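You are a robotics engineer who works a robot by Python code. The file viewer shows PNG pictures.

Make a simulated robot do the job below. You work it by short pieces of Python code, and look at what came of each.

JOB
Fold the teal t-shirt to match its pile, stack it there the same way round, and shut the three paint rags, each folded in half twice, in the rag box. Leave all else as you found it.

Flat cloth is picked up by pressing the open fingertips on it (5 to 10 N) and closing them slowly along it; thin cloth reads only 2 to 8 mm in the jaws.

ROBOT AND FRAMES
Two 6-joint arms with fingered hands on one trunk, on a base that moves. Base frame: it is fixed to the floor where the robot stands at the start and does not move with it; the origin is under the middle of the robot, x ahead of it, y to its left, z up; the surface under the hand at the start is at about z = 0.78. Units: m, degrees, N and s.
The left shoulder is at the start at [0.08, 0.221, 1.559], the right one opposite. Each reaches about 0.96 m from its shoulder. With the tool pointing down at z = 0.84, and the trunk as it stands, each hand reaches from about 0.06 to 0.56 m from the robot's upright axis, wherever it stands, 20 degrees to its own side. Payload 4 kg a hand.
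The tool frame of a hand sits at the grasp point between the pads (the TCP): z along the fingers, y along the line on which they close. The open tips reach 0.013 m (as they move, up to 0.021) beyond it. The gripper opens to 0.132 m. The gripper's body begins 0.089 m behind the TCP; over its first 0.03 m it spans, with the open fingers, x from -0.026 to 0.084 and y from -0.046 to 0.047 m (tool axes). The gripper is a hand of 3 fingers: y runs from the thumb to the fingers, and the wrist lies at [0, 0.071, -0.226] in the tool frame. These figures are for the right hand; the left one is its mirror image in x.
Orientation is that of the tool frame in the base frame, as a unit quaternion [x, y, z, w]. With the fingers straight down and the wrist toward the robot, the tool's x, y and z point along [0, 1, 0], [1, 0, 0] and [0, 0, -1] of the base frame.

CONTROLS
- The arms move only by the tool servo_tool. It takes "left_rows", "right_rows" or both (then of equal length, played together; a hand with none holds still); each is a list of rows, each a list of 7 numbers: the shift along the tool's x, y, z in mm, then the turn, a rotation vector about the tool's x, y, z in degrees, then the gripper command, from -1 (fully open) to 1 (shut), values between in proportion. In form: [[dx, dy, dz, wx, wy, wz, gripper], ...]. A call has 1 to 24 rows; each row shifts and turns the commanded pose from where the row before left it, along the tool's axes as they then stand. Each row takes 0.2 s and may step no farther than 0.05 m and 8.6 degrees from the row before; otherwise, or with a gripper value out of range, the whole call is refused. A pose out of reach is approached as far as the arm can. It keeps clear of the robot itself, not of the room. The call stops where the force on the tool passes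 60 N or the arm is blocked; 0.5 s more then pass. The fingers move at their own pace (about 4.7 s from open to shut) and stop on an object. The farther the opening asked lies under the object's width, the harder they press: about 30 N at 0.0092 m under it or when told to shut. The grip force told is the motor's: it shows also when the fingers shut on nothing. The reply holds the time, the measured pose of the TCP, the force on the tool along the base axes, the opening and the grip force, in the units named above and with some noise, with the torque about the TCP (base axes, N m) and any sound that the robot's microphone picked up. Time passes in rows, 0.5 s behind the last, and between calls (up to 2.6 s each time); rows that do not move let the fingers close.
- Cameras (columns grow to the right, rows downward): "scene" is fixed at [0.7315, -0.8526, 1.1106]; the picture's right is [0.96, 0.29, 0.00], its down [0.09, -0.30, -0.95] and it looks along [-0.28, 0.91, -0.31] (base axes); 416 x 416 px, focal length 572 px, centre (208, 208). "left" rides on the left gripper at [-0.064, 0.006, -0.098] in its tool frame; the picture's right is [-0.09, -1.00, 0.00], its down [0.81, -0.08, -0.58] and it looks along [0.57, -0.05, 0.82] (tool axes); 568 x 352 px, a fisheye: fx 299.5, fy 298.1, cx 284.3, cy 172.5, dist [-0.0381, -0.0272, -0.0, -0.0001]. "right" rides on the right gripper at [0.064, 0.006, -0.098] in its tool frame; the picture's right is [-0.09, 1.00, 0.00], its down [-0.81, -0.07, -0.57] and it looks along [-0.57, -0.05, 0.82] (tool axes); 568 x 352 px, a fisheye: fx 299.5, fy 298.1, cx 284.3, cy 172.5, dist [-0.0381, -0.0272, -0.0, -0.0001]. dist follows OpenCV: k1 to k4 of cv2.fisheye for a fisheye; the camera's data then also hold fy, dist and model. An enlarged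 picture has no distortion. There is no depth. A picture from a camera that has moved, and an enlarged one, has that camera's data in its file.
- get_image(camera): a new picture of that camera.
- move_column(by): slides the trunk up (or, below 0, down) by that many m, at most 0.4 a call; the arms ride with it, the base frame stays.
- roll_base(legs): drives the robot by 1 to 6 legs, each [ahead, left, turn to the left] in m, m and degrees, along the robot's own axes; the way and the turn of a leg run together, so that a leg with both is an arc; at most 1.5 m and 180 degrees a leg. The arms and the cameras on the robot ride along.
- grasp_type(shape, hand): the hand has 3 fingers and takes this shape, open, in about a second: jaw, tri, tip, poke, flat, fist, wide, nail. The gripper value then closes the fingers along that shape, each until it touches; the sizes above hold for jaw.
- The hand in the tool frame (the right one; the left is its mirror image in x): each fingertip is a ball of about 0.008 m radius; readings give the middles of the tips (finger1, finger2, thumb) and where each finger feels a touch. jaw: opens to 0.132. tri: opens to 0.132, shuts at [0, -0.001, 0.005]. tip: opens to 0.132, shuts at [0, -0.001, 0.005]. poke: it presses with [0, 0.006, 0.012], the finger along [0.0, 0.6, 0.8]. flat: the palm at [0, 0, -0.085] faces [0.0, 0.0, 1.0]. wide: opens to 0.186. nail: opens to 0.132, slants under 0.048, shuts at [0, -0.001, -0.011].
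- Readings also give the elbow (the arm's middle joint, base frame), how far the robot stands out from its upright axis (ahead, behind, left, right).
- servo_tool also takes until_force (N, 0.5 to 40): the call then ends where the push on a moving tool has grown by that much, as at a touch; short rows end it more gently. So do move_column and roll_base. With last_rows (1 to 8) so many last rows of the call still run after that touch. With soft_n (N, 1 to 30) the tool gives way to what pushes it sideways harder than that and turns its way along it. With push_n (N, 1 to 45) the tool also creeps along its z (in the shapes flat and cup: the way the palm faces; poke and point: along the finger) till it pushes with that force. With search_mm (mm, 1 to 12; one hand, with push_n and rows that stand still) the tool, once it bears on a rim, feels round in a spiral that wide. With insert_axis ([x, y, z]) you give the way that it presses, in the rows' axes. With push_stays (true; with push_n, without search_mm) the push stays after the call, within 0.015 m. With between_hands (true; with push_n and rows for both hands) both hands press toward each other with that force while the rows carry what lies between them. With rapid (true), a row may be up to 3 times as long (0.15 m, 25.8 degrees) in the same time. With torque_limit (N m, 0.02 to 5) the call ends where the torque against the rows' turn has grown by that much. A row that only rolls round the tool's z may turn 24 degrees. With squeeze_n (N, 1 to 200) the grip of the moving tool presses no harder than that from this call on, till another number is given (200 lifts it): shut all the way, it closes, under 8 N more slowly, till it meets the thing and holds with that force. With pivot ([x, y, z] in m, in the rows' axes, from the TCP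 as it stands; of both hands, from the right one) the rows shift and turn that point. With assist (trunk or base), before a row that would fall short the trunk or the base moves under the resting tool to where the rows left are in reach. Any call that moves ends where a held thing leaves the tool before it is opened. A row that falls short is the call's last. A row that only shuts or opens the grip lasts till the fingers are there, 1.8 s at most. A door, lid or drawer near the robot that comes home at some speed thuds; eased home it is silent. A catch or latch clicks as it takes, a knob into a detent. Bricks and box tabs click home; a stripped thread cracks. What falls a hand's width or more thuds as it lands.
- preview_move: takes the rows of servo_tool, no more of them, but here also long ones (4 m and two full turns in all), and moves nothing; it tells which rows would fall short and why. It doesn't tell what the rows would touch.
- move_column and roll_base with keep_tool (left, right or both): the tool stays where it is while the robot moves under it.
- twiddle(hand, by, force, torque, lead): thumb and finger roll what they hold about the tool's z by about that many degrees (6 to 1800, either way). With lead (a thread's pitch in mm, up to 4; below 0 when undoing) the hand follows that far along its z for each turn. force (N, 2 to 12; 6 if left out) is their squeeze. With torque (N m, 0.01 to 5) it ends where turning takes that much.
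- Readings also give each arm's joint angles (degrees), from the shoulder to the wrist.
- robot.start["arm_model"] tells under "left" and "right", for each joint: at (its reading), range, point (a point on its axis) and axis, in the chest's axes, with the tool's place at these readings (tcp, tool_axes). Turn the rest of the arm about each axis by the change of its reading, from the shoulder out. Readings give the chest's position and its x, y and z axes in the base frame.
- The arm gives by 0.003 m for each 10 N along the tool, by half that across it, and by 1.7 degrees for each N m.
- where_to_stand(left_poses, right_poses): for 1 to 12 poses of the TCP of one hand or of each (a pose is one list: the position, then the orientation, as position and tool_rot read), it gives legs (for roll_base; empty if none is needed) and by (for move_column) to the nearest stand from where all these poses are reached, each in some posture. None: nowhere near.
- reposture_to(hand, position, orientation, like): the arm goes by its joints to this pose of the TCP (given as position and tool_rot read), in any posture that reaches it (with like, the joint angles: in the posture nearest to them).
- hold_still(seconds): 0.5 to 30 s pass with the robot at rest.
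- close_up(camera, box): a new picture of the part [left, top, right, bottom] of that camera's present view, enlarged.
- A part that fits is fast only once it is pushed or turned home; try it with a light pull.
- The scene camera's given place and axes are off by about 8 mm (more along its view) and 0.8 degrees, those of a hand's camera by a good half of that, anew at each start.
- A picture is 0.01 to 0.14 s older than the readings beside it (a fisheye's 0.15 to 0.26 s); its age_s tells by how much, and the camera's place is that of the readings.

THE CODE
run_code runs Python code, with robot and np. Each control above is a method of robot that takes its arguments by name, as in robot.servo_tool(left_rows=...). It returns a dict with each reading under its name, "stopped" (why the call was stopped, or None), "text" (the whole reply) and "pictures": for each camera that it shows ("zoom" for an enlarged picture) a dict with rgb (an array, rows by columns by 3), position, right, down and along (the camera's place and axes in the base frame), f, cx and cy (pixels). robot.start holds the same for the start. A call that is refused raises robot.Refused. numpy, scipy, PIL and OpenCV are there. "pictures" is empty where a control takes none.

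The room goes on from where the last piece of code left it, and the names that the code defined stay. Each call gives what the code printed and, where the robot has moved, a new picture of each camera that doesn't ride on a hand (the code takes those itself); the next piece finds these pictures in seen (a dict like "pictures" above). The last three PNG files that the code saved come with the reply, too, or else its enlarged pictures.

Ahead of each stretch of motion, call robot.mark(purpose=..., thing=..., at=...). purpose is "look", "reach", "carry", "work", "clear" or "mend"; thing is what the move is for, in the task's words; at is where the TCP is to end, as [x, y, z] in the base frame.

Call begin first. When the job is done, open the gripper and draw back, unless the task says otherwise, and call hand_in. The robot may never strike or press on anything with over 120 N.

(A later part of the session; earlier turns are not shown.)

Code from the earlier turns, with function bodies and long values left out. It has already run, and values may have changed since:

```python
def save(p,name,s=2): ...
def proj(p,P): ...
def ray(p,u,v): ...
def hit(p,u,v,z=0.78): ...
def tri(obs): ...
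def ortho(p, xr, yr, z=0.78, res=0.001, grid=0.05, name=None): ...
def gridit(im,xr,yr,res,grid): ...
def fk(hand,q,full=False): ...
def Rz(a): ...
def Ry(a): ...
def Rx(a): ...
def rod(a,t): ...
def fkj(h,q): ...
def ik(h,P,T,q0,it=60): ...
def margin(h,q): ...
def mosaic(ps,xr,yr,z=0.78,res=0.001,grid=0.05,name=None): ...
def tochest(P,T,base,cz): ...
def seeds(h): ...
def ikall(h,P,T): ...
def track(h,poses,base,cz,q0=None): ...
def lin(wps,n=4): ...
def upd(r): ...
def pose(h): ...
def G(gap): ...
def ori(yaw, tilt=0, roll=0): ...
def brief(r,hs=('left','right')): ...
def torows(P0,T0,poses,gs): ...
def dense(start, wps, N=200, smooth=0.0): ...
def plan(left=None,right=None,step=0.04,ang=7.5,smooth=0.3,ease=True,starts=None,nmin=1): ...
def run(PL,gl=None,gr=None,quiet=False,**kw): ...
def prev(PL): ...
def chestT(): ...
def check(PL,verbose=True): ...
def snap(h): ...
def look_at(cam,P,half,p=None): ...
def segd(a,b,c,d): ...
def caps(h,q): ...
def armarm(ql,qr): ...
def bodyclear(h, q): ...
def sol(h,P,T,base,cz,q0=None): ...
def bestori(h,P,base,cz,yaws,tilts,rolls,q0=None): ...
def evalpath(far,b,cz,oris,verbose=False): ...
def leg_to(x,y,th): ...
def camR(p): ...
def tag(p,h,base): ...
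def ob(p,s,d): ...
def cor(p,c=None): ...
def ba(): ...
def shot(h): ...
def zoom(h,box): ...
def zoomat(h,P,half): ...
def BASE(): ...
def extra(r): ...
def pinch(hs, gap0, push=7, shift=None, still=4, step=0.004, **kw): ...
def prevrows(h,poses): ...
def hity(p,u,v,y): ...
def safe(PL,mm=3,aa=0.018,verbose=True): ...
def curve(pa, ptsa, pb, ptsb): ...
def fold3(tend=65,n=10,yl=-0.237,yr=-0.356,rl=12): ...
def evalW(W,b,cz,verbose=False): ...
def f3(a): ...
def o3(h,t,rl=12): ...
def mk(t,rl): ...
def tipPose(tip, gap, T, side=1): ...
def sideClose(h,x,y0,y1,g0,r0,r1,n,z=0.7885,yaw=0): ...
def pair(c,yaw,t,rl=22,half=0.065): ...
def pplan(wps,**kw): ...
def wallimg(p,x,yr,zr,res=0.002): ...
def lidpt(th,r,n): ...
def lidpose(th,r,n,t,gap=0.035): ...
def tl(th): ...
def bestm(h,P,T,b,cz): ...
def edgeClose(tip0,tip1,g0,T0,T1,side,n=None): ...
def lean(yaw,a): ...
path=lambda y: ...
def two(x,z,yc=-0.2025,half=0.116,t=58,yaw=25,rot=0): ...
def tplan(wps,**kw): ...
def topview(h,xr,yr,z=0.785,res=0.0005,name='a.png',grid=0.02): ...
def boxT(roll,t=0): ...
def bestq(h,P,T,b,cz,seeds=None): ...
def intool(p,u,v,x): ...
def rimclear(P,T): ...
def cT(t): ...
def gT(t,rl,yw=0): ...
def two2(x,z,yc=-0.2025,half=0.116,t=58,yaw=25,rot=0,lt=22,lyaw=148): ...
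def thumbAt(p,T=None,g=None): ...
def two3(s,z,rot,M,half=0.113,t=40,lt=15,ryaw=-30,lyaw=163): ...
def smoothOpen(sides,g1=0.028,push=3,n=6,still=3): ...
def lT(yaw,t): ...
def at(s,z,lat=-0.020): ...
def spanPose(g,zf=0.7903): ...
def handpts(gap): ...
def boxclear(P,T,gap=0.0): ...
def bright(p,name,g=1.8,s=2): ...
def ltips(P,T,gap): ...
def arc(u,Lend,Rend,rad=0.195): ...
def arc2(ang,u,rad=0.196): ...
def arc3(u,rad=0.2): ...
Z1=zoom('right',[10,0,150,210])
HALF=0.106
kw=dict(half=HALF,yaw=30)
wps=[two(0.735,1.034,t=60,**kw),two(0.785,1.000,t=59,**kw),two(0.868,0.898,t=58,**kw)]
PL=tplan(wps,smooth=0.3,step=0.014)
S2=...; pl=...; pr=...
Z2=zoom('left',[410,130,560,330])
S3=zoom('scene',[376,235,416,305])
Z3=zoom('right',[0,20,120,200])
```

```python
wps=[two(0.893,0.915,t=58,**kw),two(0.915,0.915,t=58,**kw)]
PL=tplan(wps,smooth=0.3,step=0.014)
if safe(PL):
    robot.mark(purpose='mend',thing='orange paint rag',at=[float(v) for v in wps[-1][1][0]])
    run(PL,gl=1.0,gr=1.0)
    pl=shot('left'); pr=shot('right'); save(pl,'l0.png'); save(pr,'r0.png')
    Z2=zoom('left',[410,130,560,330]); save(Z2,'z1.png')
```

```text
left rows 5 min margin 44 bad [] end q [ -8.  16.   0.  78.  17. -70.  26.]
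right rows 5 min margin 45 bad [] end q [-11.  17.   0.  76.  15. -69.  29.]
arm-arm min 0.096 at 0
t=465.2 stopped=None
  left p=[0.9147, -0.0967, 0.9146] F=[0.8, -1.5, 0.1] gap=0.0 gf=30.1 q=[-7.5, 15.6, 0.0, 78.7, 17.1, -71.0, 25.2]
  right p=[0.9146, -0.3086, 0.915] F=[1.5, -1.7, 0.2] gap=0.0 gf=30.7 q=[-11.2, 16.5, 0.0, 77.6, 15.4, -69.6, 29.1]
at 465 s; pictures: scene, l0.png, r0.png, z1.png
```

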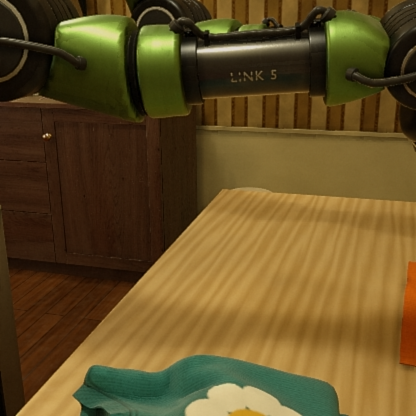

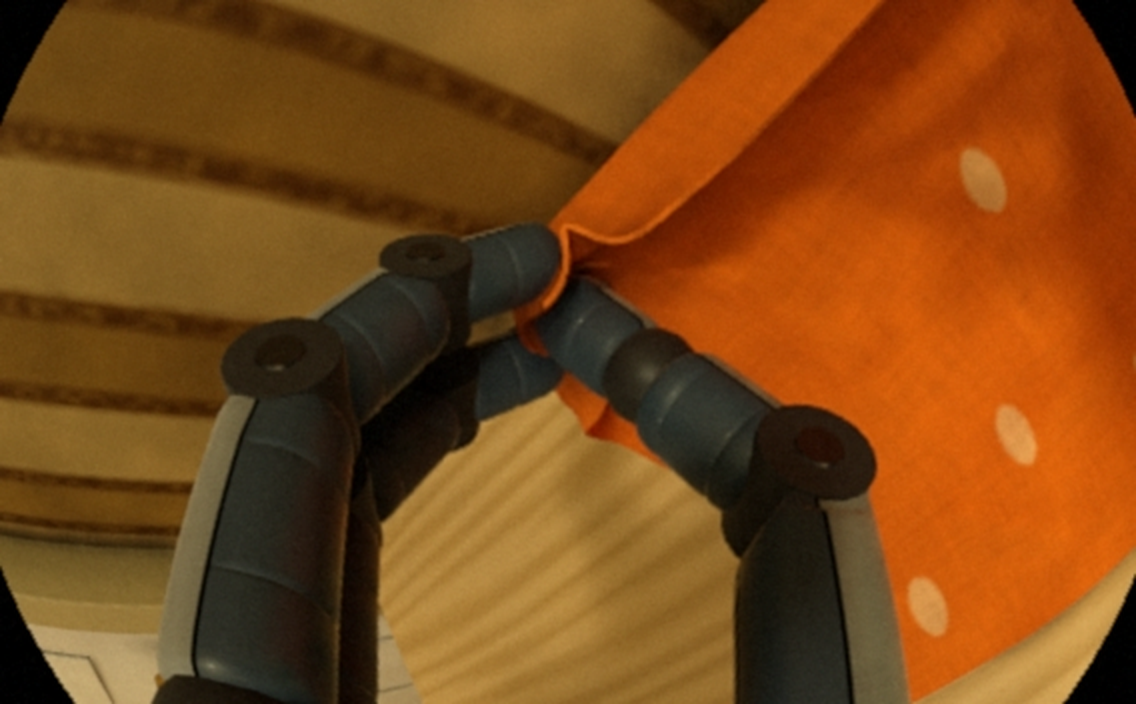

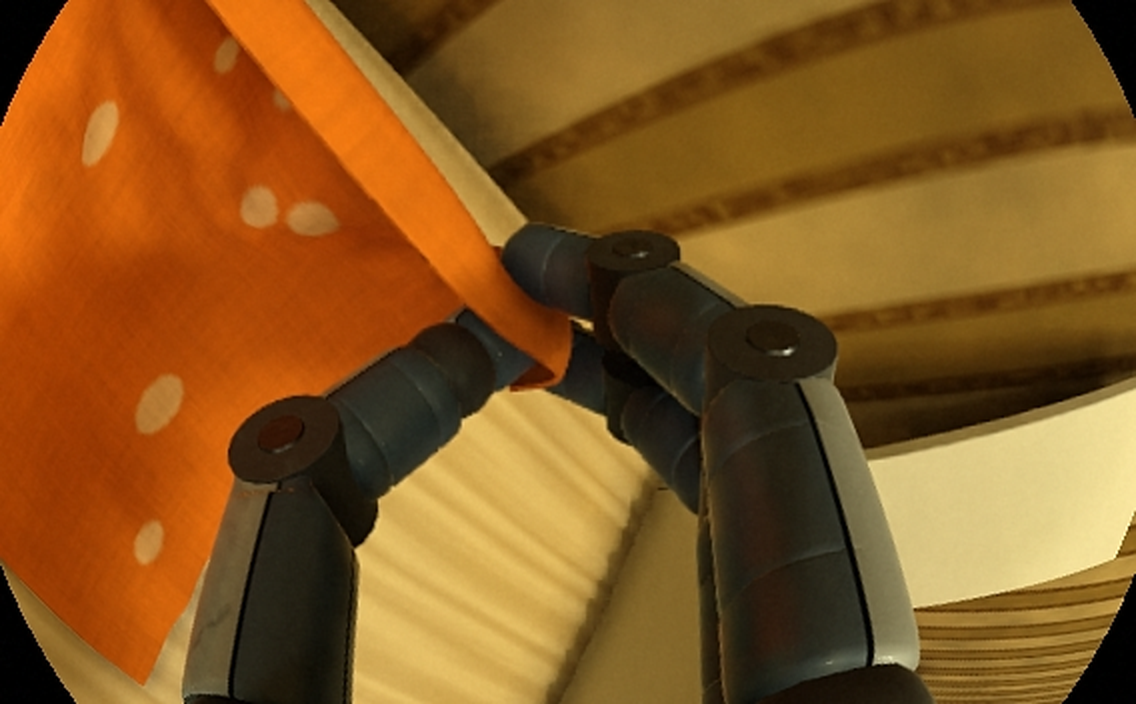

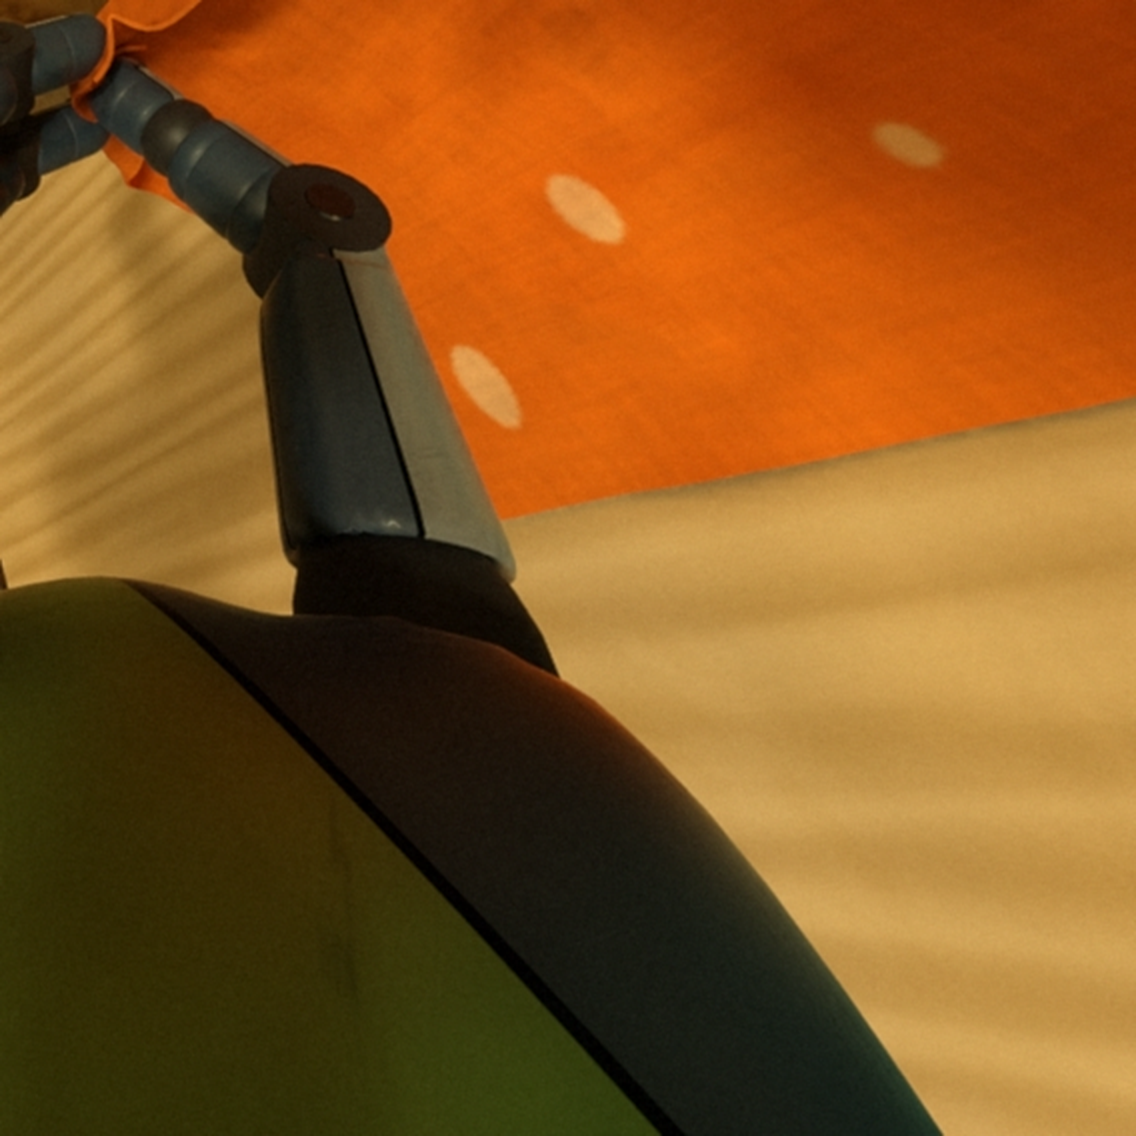

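```python
S3=zoom('scene',[336,245,416,385]); save(S3,'z2.png')
print('r corner',hit(pr,146/2,686/2,0.782).round(4),'edge',hit(pr,3/2,565/2,0.782).round(4),'side',hit(pr,207/2,560/2,0.782).round(4))
print('l edge',hit(Z2,505/2,519/2,0.782).round(4),hit(Z2,800/2,465/2,0.782).round(4),hit(Z2,1135/2,398/2,0.782).round(4))
print('l side',hit(pl,660/2,464/2,0.782).round(4),hit(pl,590/2,435/2,0.782).round(4))
sc=shot('scene'); print('scene',hit(sc,401.5,364,0.782).round(4),hit(sc,408.5,262,0.782).round(4))
```

```text
r corner [ 0.767  -0.3188  0.782 ] edge [ 0.7669 -0.2452  0.782 ] side [ 0.8315 -0.3165  0.782 ]
l edge [ 0.7792 -0.0594  0.782 ] [ 0.774  -0.1324  0.782 ] [ 0.7712 -0.1835  0.782 ]
l side [ 0.9292 -0.017   0.782 ] [0.9638 0.0081 0.782 ]
scene [ 0.7685 -0.32    0.782 ] [ 0.7803 -0.0502  0.782 ]
at 465 s; pictures: z2.png
```

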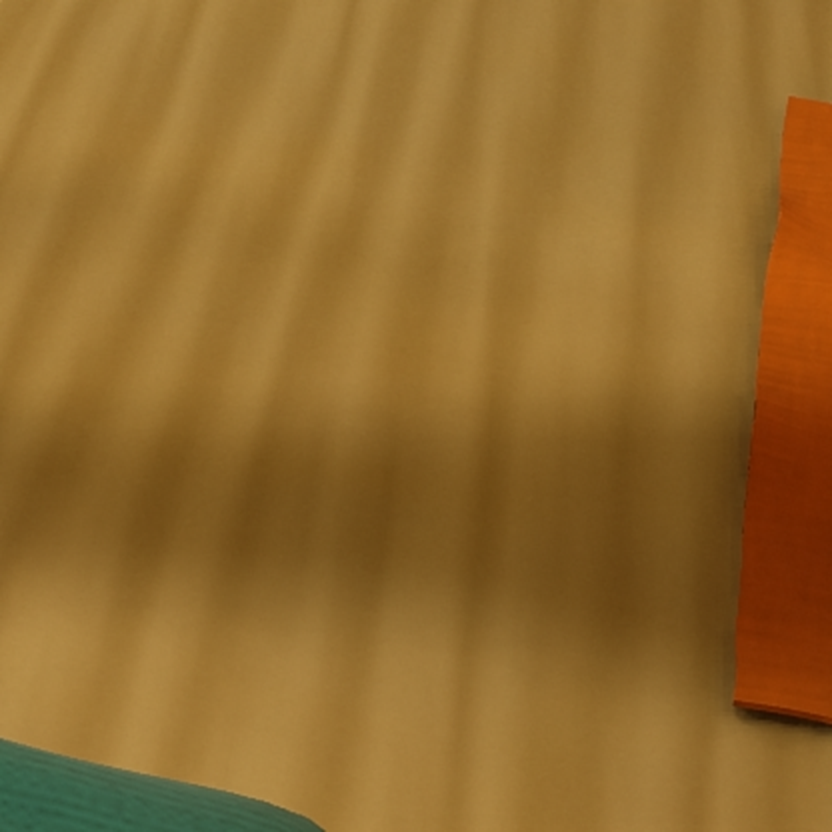

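```python
Z1=zoom('left',[235,90,355,240]); save(Z1,'z1.png')
Z3=zoom('right',[10,0,150,210]); save(Z3,'z3.png')
Z4=zoom('right',[0,0,200,60]); save(Z4,'z2.png')
```

```text
at 465 s; pictures: z1.png, z3.png, z2.png
```

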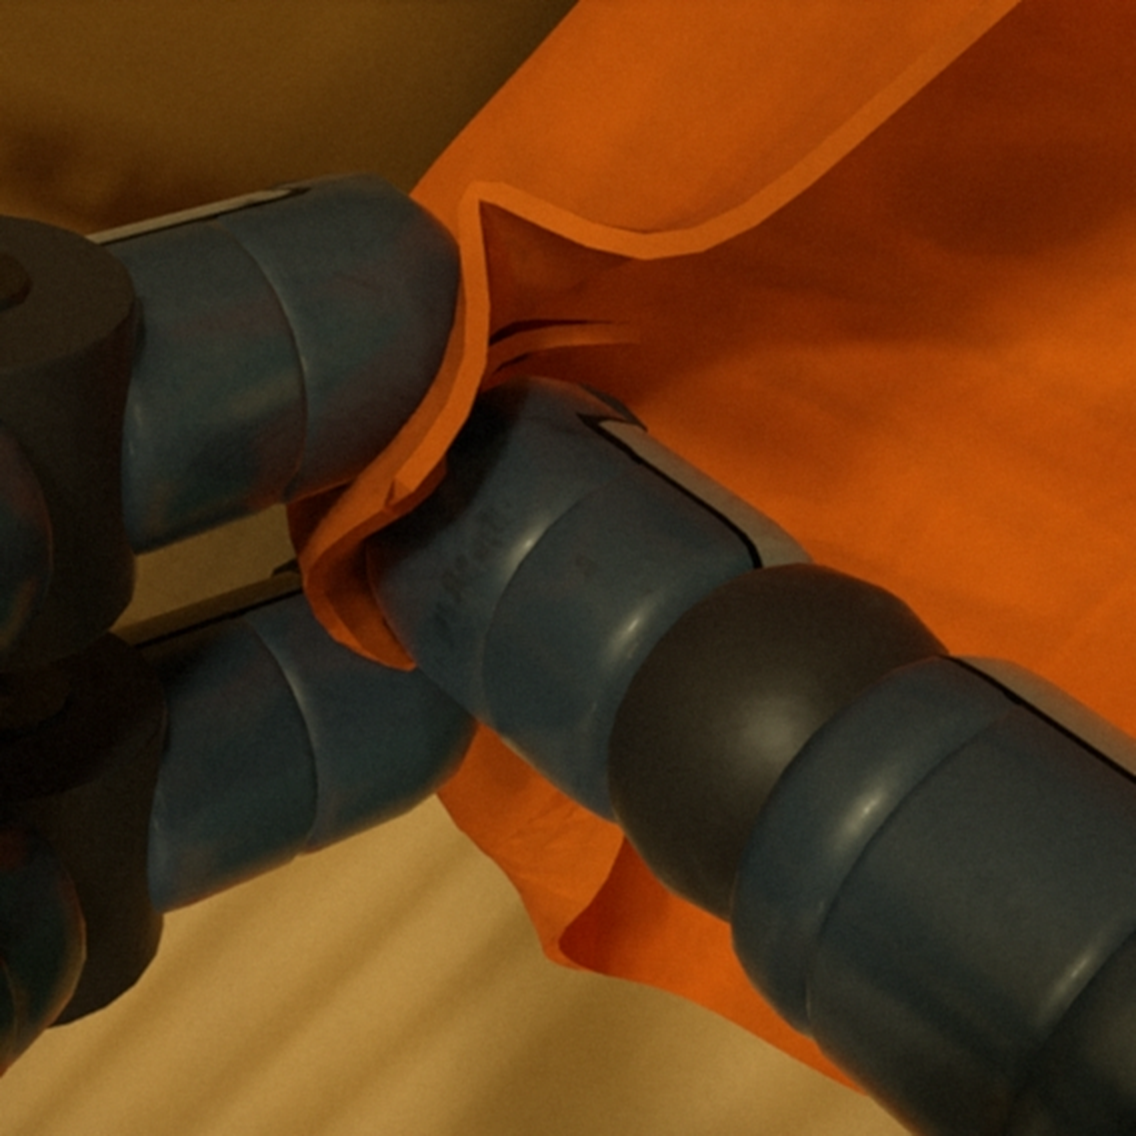

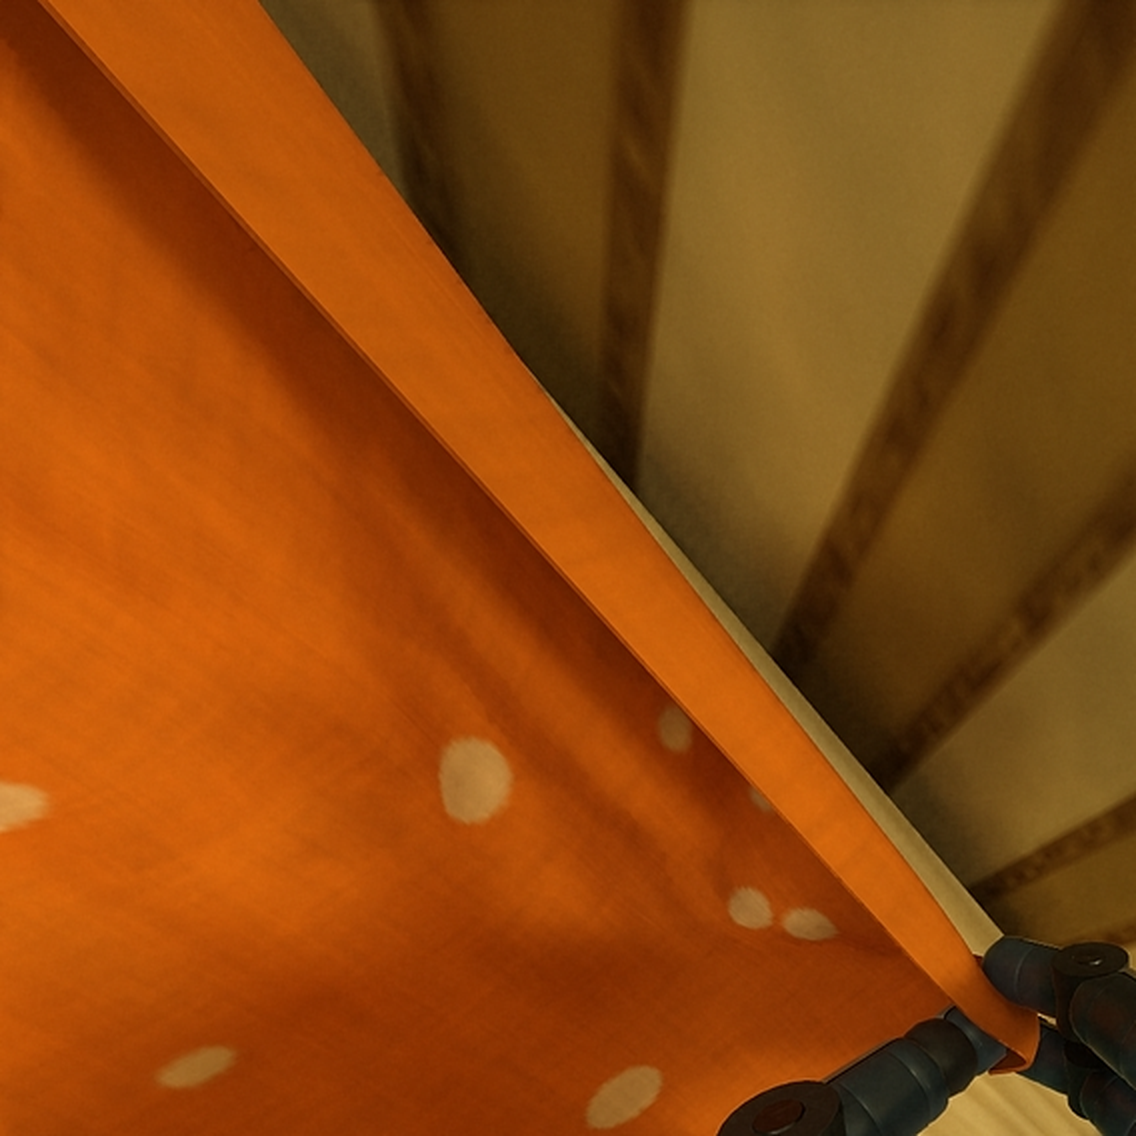

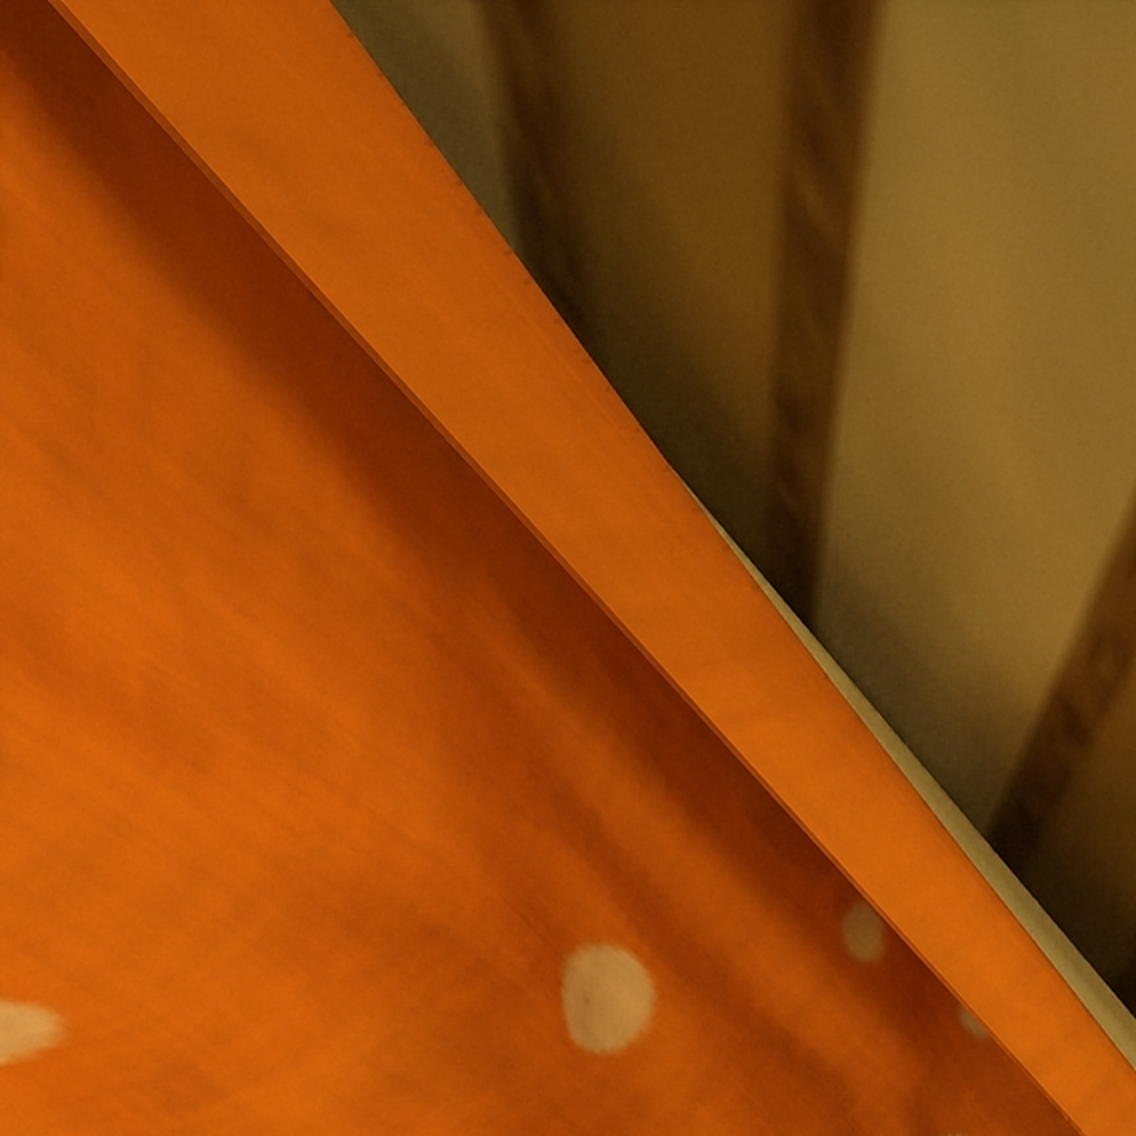

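```python
wps=[two(0.902,0.895,t=56,rot=-2,**kw),two(0.868,0.870,t=50,rot=-4,**kw),two(0.829,0.838,t=40,rot=-5.5,**kw),two(0.800,0.808,t=30,rot=-6,**kw)]
wps=[((a[0]+[0,0.001,0],a[1]),(b[0]+[0,0.001,0],b[1])) for a,b in wps]
PL=tplan(wps,smooth=0.3,step=0.012)
if safe(PL):
    robot.mark(purpose='work',thing='orange paint rag',at=[float(v) for v in wps[-1][1][0]])
    run(PL,gl=1.0,gr=1.0)
    pl=shot('left'); pr=shot('right'); save(pl,'l0.png'); save(pr,'r0.png')
    S3=zoom('scene',[316,200,416,385]); save(S3,'z2.png')
```

```text
left rows 15 min margin 25 bad [] end q [ -7.  17.   0.  68.  19. -90.  25.]
right rows 15 min margin 29 bad [] end q [-13.  13.   0.  73.  20. -86.  42.]
arm-arm min 0.096 at 12
t=468.9 stopped=None
  left p=[0.8116, -0.0961, 0.809] F=[0.6, -1.0, 0.2] gap=0.0 gf=30.1 q=[-7.0, 16.3, 0.0, 69.1, 18.8, -90.6, 25.4]
  right p=[0.7894, -0.3065, 0.808] F=[1.2, -0.9, 0.0] gap=0.0 gf=30.2 q=[-12.9, 12.9, 0.0, 73.7, 19.7, -86.2, 42.2]
at 469 s; pictures: scene, l0.png, r0.png, z2.png
```

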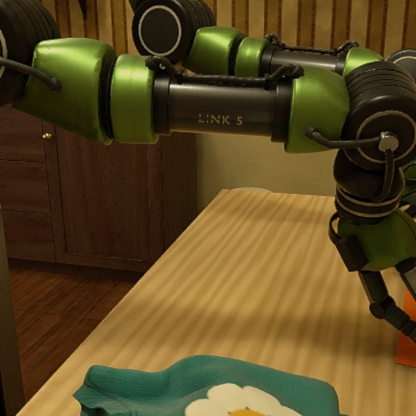

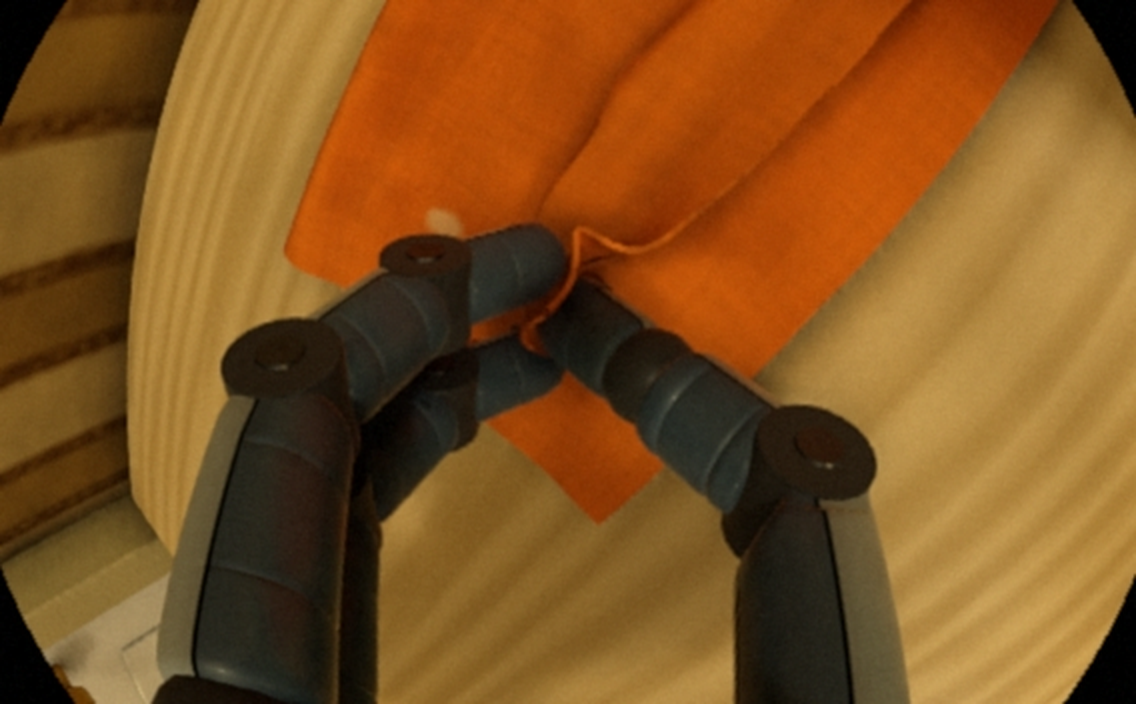

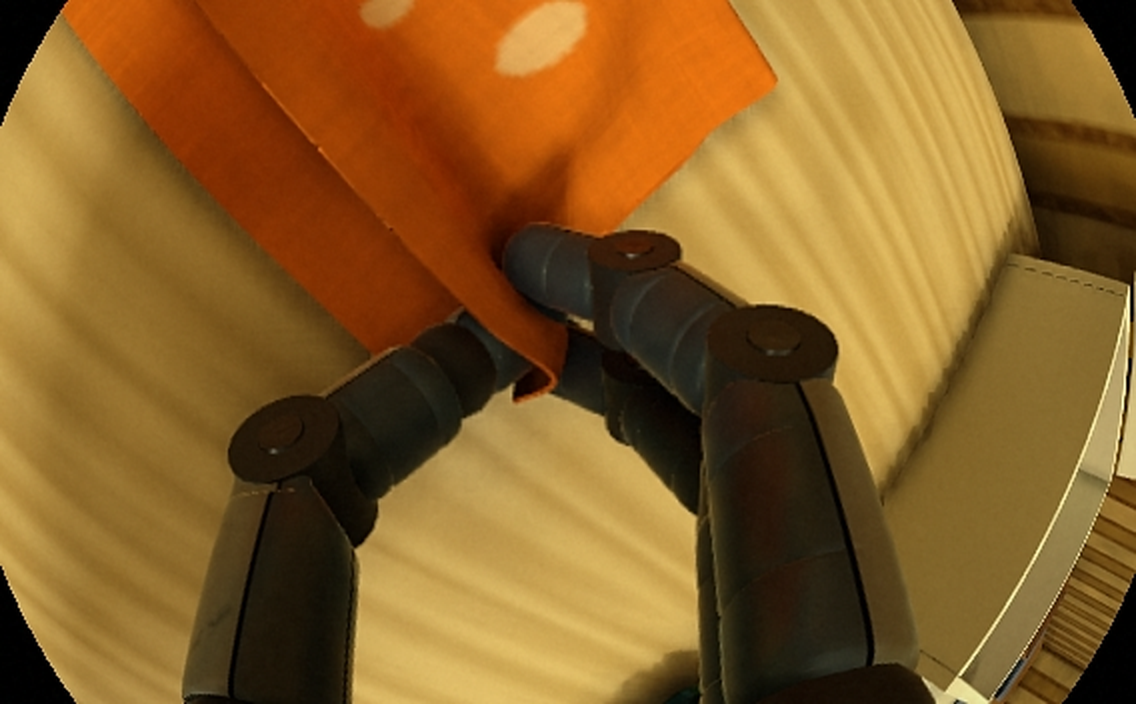

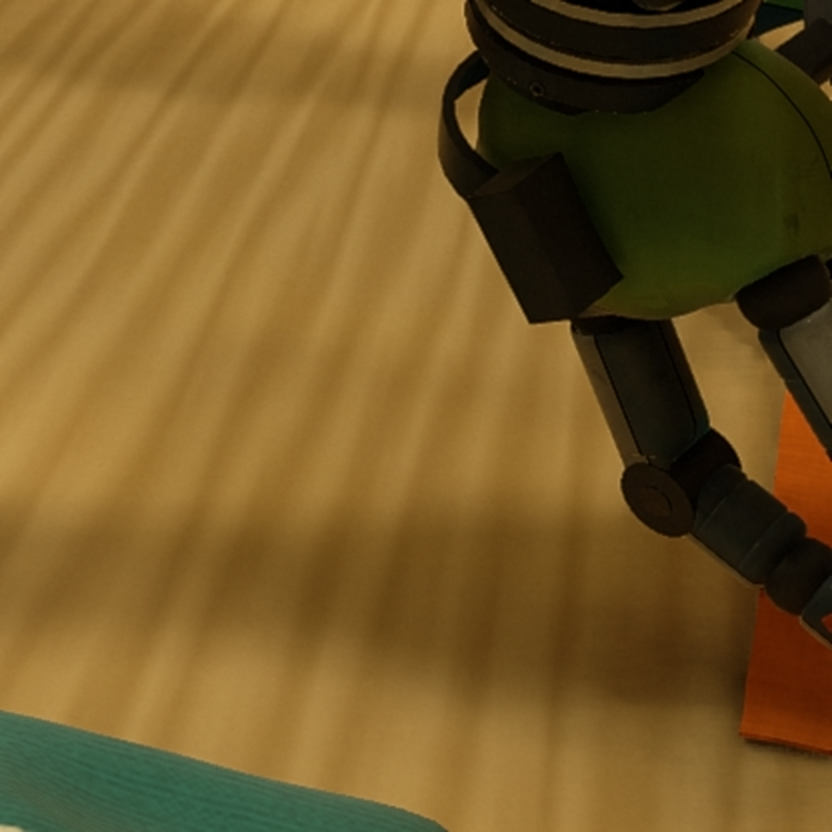

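```python
print('lower: Lcorner',hit(pl,602/2,523/2,0.782).round(3),'edge',hit(pl,900/2,225/2,0.782).round(3),hit(pr,200/2,185/2,0.782).round(3),hit(pr,370/2,353/2,0.782).round(3), 'Rcorner',hit(S3,740/2,738/2,0.782).round(3))
print('fold L',hit(pl,284/2,253/2,0.787).round(3),hit(pl,385/2,2/2,0.787).round(3),'fold R',hit(pr,777/2,80/2,0.787).round(3),hit(pr,730/2,2/2,0.787).round(3))
for z in (0.80,0.81): print(z,'top hem',[hit(pl,u/2,v/2,z).round(3) for u,v in [(640,250),(750,172),(830,92),(910,2)]],[hit(pr,u/2,v/2,z).round(3) for u,v in [(200,2),(315,147),(388,227),(450,295)]])
ZL=zoom('left',[300,0,520,130]); ZR=zoom('right',[40,0,260,130])
save(ZL,'z1.png'); save(ZR,'z2.png')
```

```text
lower: Lcorner [ 0.78  -0.042  0.782] edge [ 0.773 -0.15   0.782] [ 0.766 -0.235  0.782] [ 0.762 -0.291  0.782] Rcorner [ 0.763 -0.322  0.782]
fold L [ 0.91  -0.04   0.787] [ 0.912 -0.127  0.787] fold R [ 0.893 -0.323  0.787] [ 0.896 -0.296  0.787]
0.8 top hem [array([ 0.811, -0.114,  0.8  ]), array([ 0.803, -0.139,  0.8  ]), array([ 0.799, -0.161,  0.8  ]), array([ 0.796, -0.187,  0.8  ])] [array([ 0.794, -0.21 ,  0.8  ]), array([ 0.788, -0.252,  0.8  ]), array([ 0.786, -0.273,  0.8  ]), array([ 0.784, -0.292,  0.8  ])]
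0.81 top hem [array([ 0.81 , -0.117,  0.81 ]), array([ 0.802, -0.14 ,  0.81 ]), array([ 0.799, -0.159,  0.81 ]), array([ 0.796, -0.183,  0.81 ])] [array([ 0.793, -0.214,  0.81 ]), array([ 0.788, -0.252,  0.81 ]), array([ 0.786, -0.272,  0.81 ]), array([ 0.784, -0.289,  0.81 ])]
at 469 s; pictures: z1.png, z2.png
```

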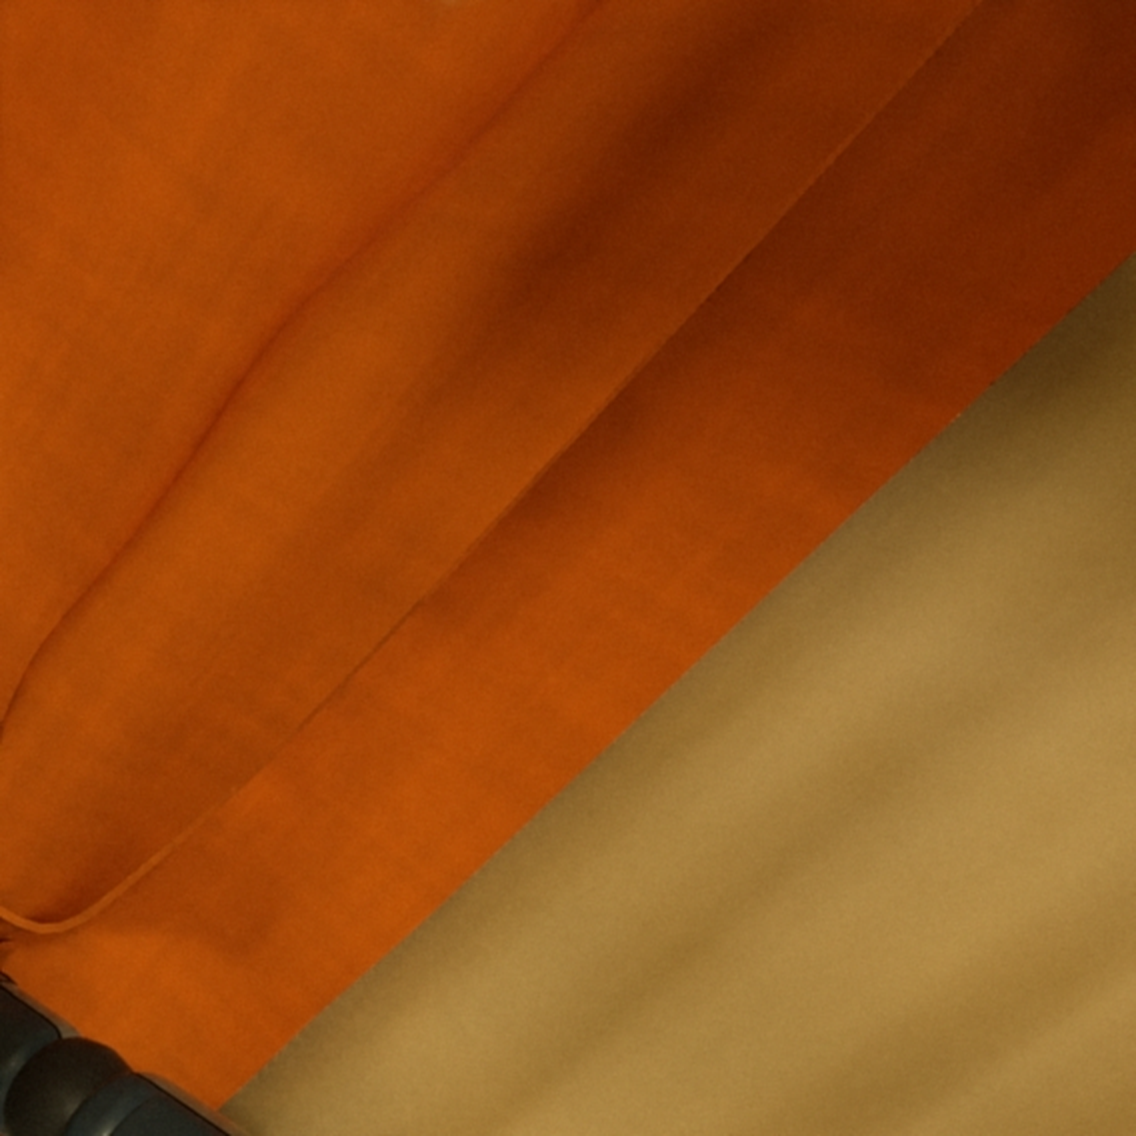

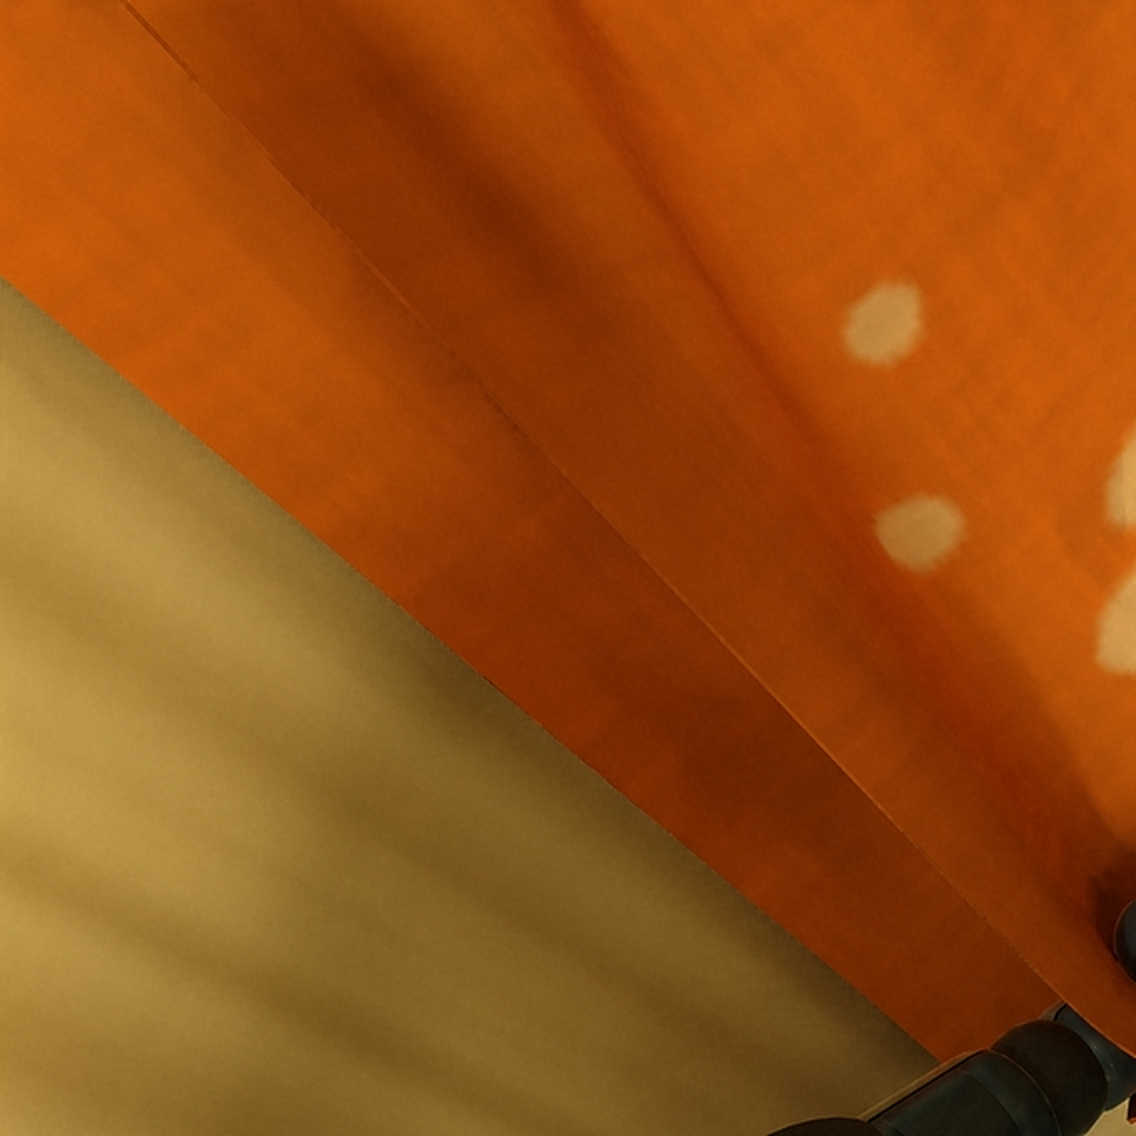

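```python
(PL_,TL_),(PR_,TR_)=pose('left'),pose('right')
Lw=(PL_+[-0.021,0.0,-0.002],Rz(-5)@ori(30,26)); Rw=(PR_+[-0.017,-0.001,-0.001],Rz(-5)@ori(-30,26))
PL=tplan([(Lw,Rw)],step=0.008,ang=3)
robot.mark(purpose='work',thing='orange paint rag',at=[float(v) for v in Rw[0]])
run(PL,gl=1.0,gr=1.0)
pl=shot('left'); pr=shot('right'); save(pl,'l0.png'); save(pr,'r0.png')
def show(im): pass
```

```text
t=470.1 stopped=None
  left p=[0.7905, -0.0961, 0.8064] F=[0.8, -1.8, 0.2] gap=0.0 gf=29.8 q=[-7.2, 15.8, 0.0, 70.1, 19.4, -95.2, 27.8]
  right p=[0.7731, -0.3079, 0.8063] F=[1.0, -0.5, -0.1] gap=0.0 gf=29.8 q=[-12.6, 12.7, 0.0, 74.3, 20.9, -90.5, 42.9]
at 470 s; pictures: scene, l0.png, r0.png
```

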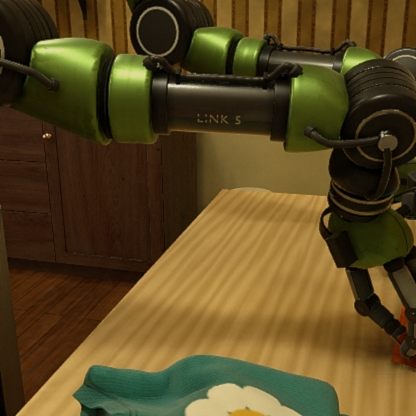

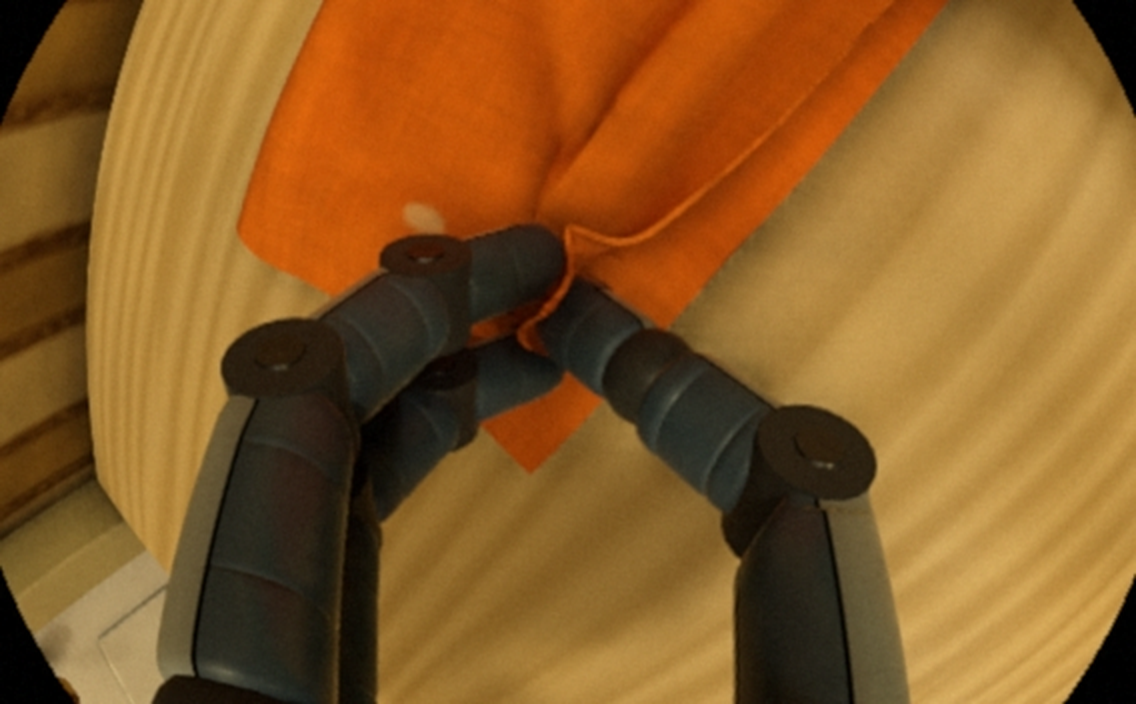

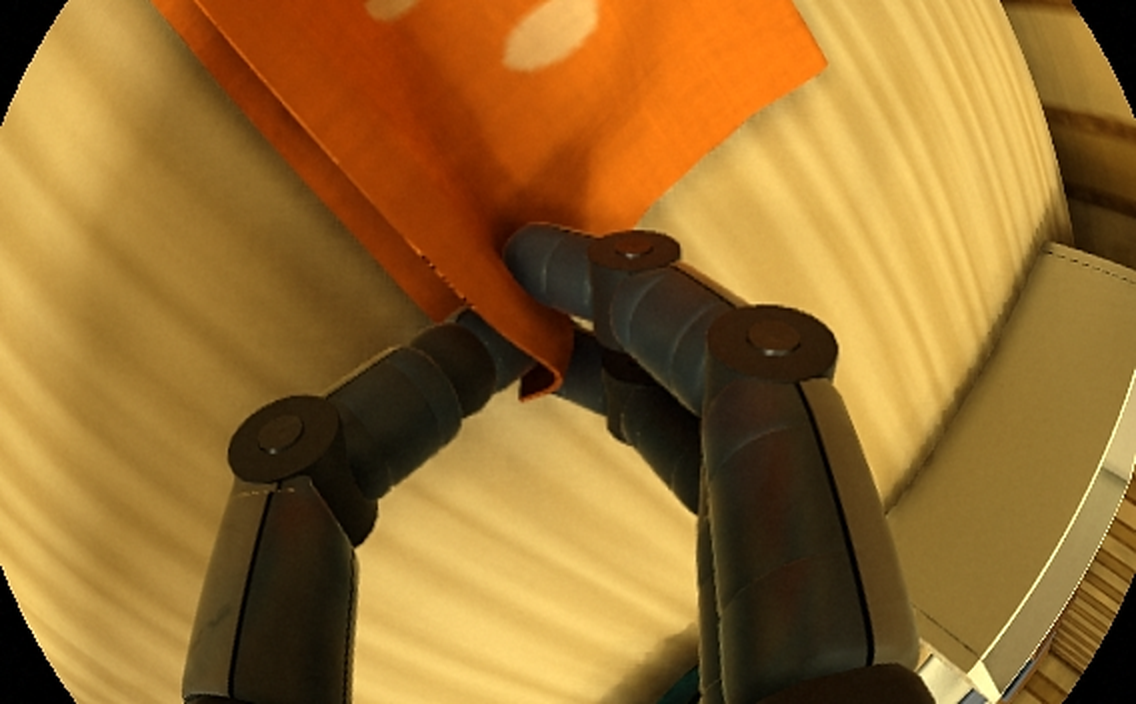

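```python
(PL_,TL_),(PR_,TR_)=pose('left'),pose('right')
tl=PL_+TL_@np.array([0,-0.006,0.004]); tr=PR_+TR_@np.array([0,-0.006,0.004]); print(tl.round(4),tr.round(4))
gsq=[0.006,0.012,0.018,0.024,0.03,0.03,0.03,0.03,0.03,0.03,0.03]
us=[0,0,0,0,0,0,0.15,0.4,0.65,0.9,1.0]
PL={'left':[tipPose(tl+np.array([-0.022,0.014,0.001])*u,g,TL_,-1) for g,u in zip(gsq,us)],
    'right':[tipPose(tr+np.array([-0.022,-0.004,0.001])*u,g,TR_,-1) for g,u in zip(gsq,us)]}
robot.mark(purpose='clear',thing='orange paint rag',at=[float(v) for v in PL['right'][-1][0]])
run(PL,gl=[G(g) for g in gsq],gr=[G(g) for g in gsq])
pl=shot('left'); pr=shot('right'); save(pl,'l0.png'); save(pr,'r0.png')
```

```text
[ 0.7873 -0.0989  0.8006] [ 0.7705 -0.3046  0.8004]
t=472.7 stopped=None
  left p=[0.7824, -0.0744, 0.8136] F=[1.6, -0.5, 0.2] gap=0.0291 gf=0.0 q=[-4.7, 13.8, 0.0, 74.0, 19.0, -97.9, 26.2]
  right p=[0.7633, -0.3215, 0.8143] F=[1.1, -2.1, 0.1] gap=0.0293 gf=0.2 q=[-11.1, 10.5, 0.0, 78.6, 20.8, -92.9, 42.3]
at 473 s; pictures: scene, l0.png, r0.png
```

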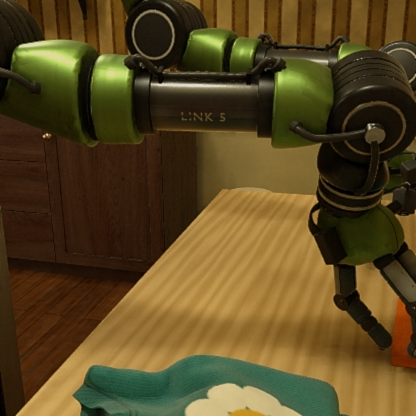

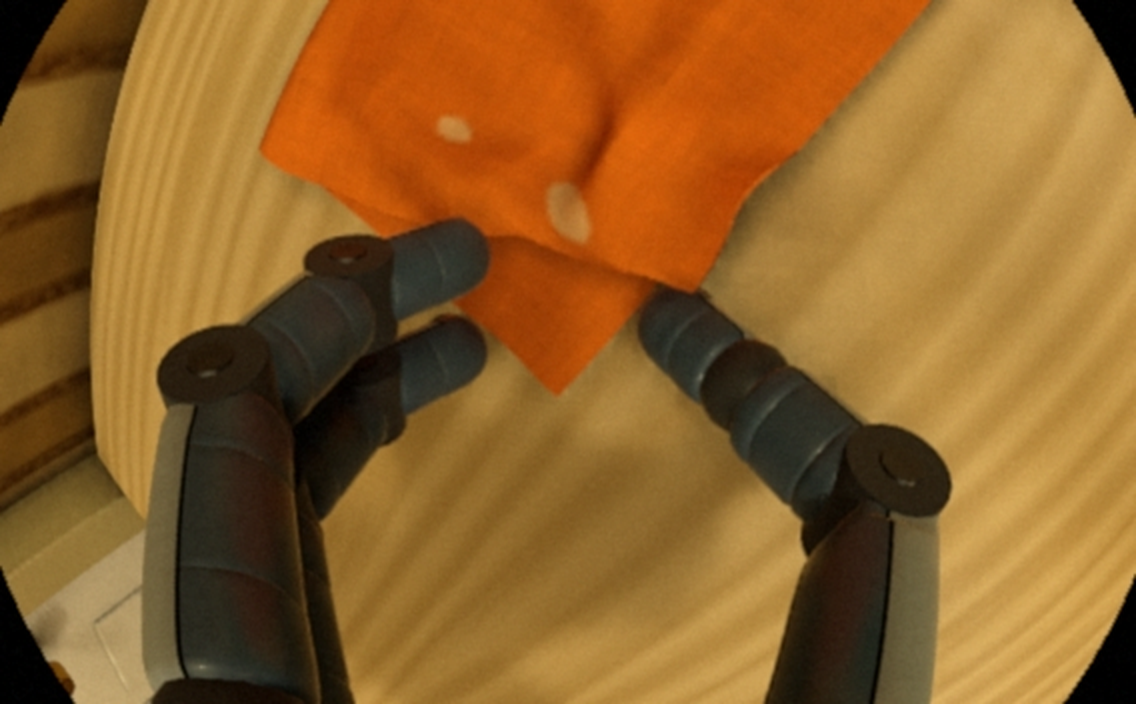

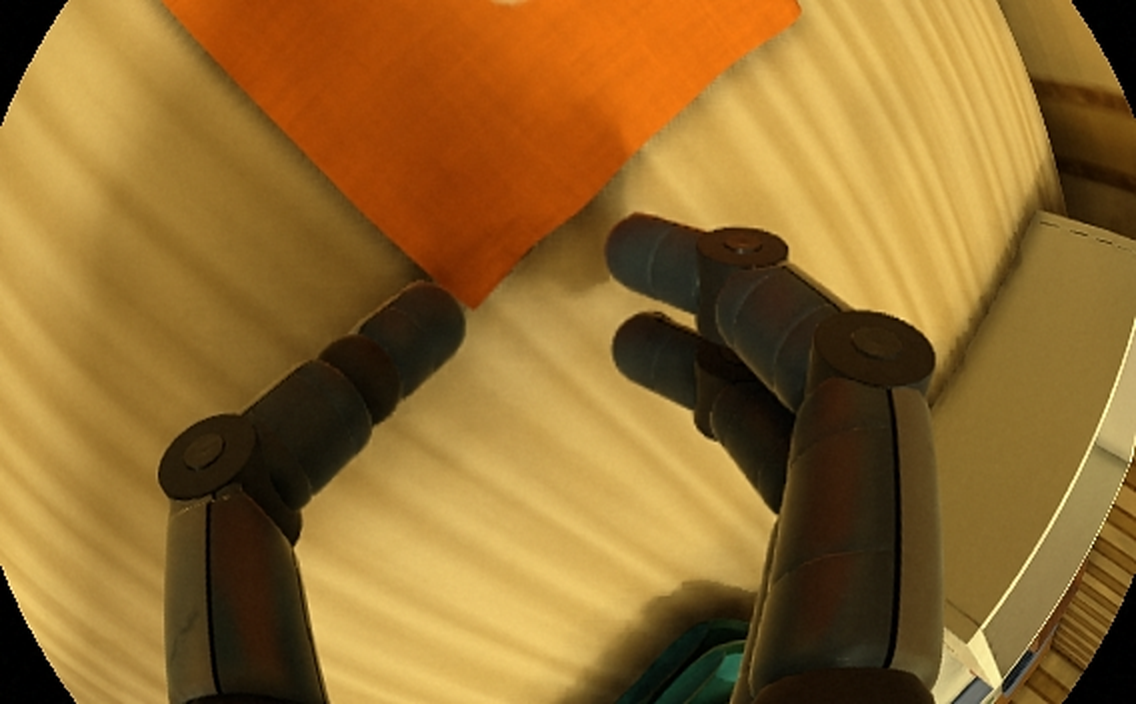

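```python
ZA=zoom('left',[230,40,430,200]); save(ZA,'z1.png')
ZB=zoom('left',[300,0,568,110]); save(ZB,'z2.png')
vs=[zoom('left',b) for b in ([100,0,330,200],[230,40,430,200],[300,0,568,110],[180,0,420,60])]+[zoom('right',b) for b in ([0,0,260,110],[150,0,420,170],[150,0,400,60])]
m=mosaic(vs,(0.73,0.94),(-0.35,-0.01),z=0.787,res=0.0003,grid=0.02,name='a.png')
```

```text
at 473 s; pictures: z1.png, z2.png, a.png
```

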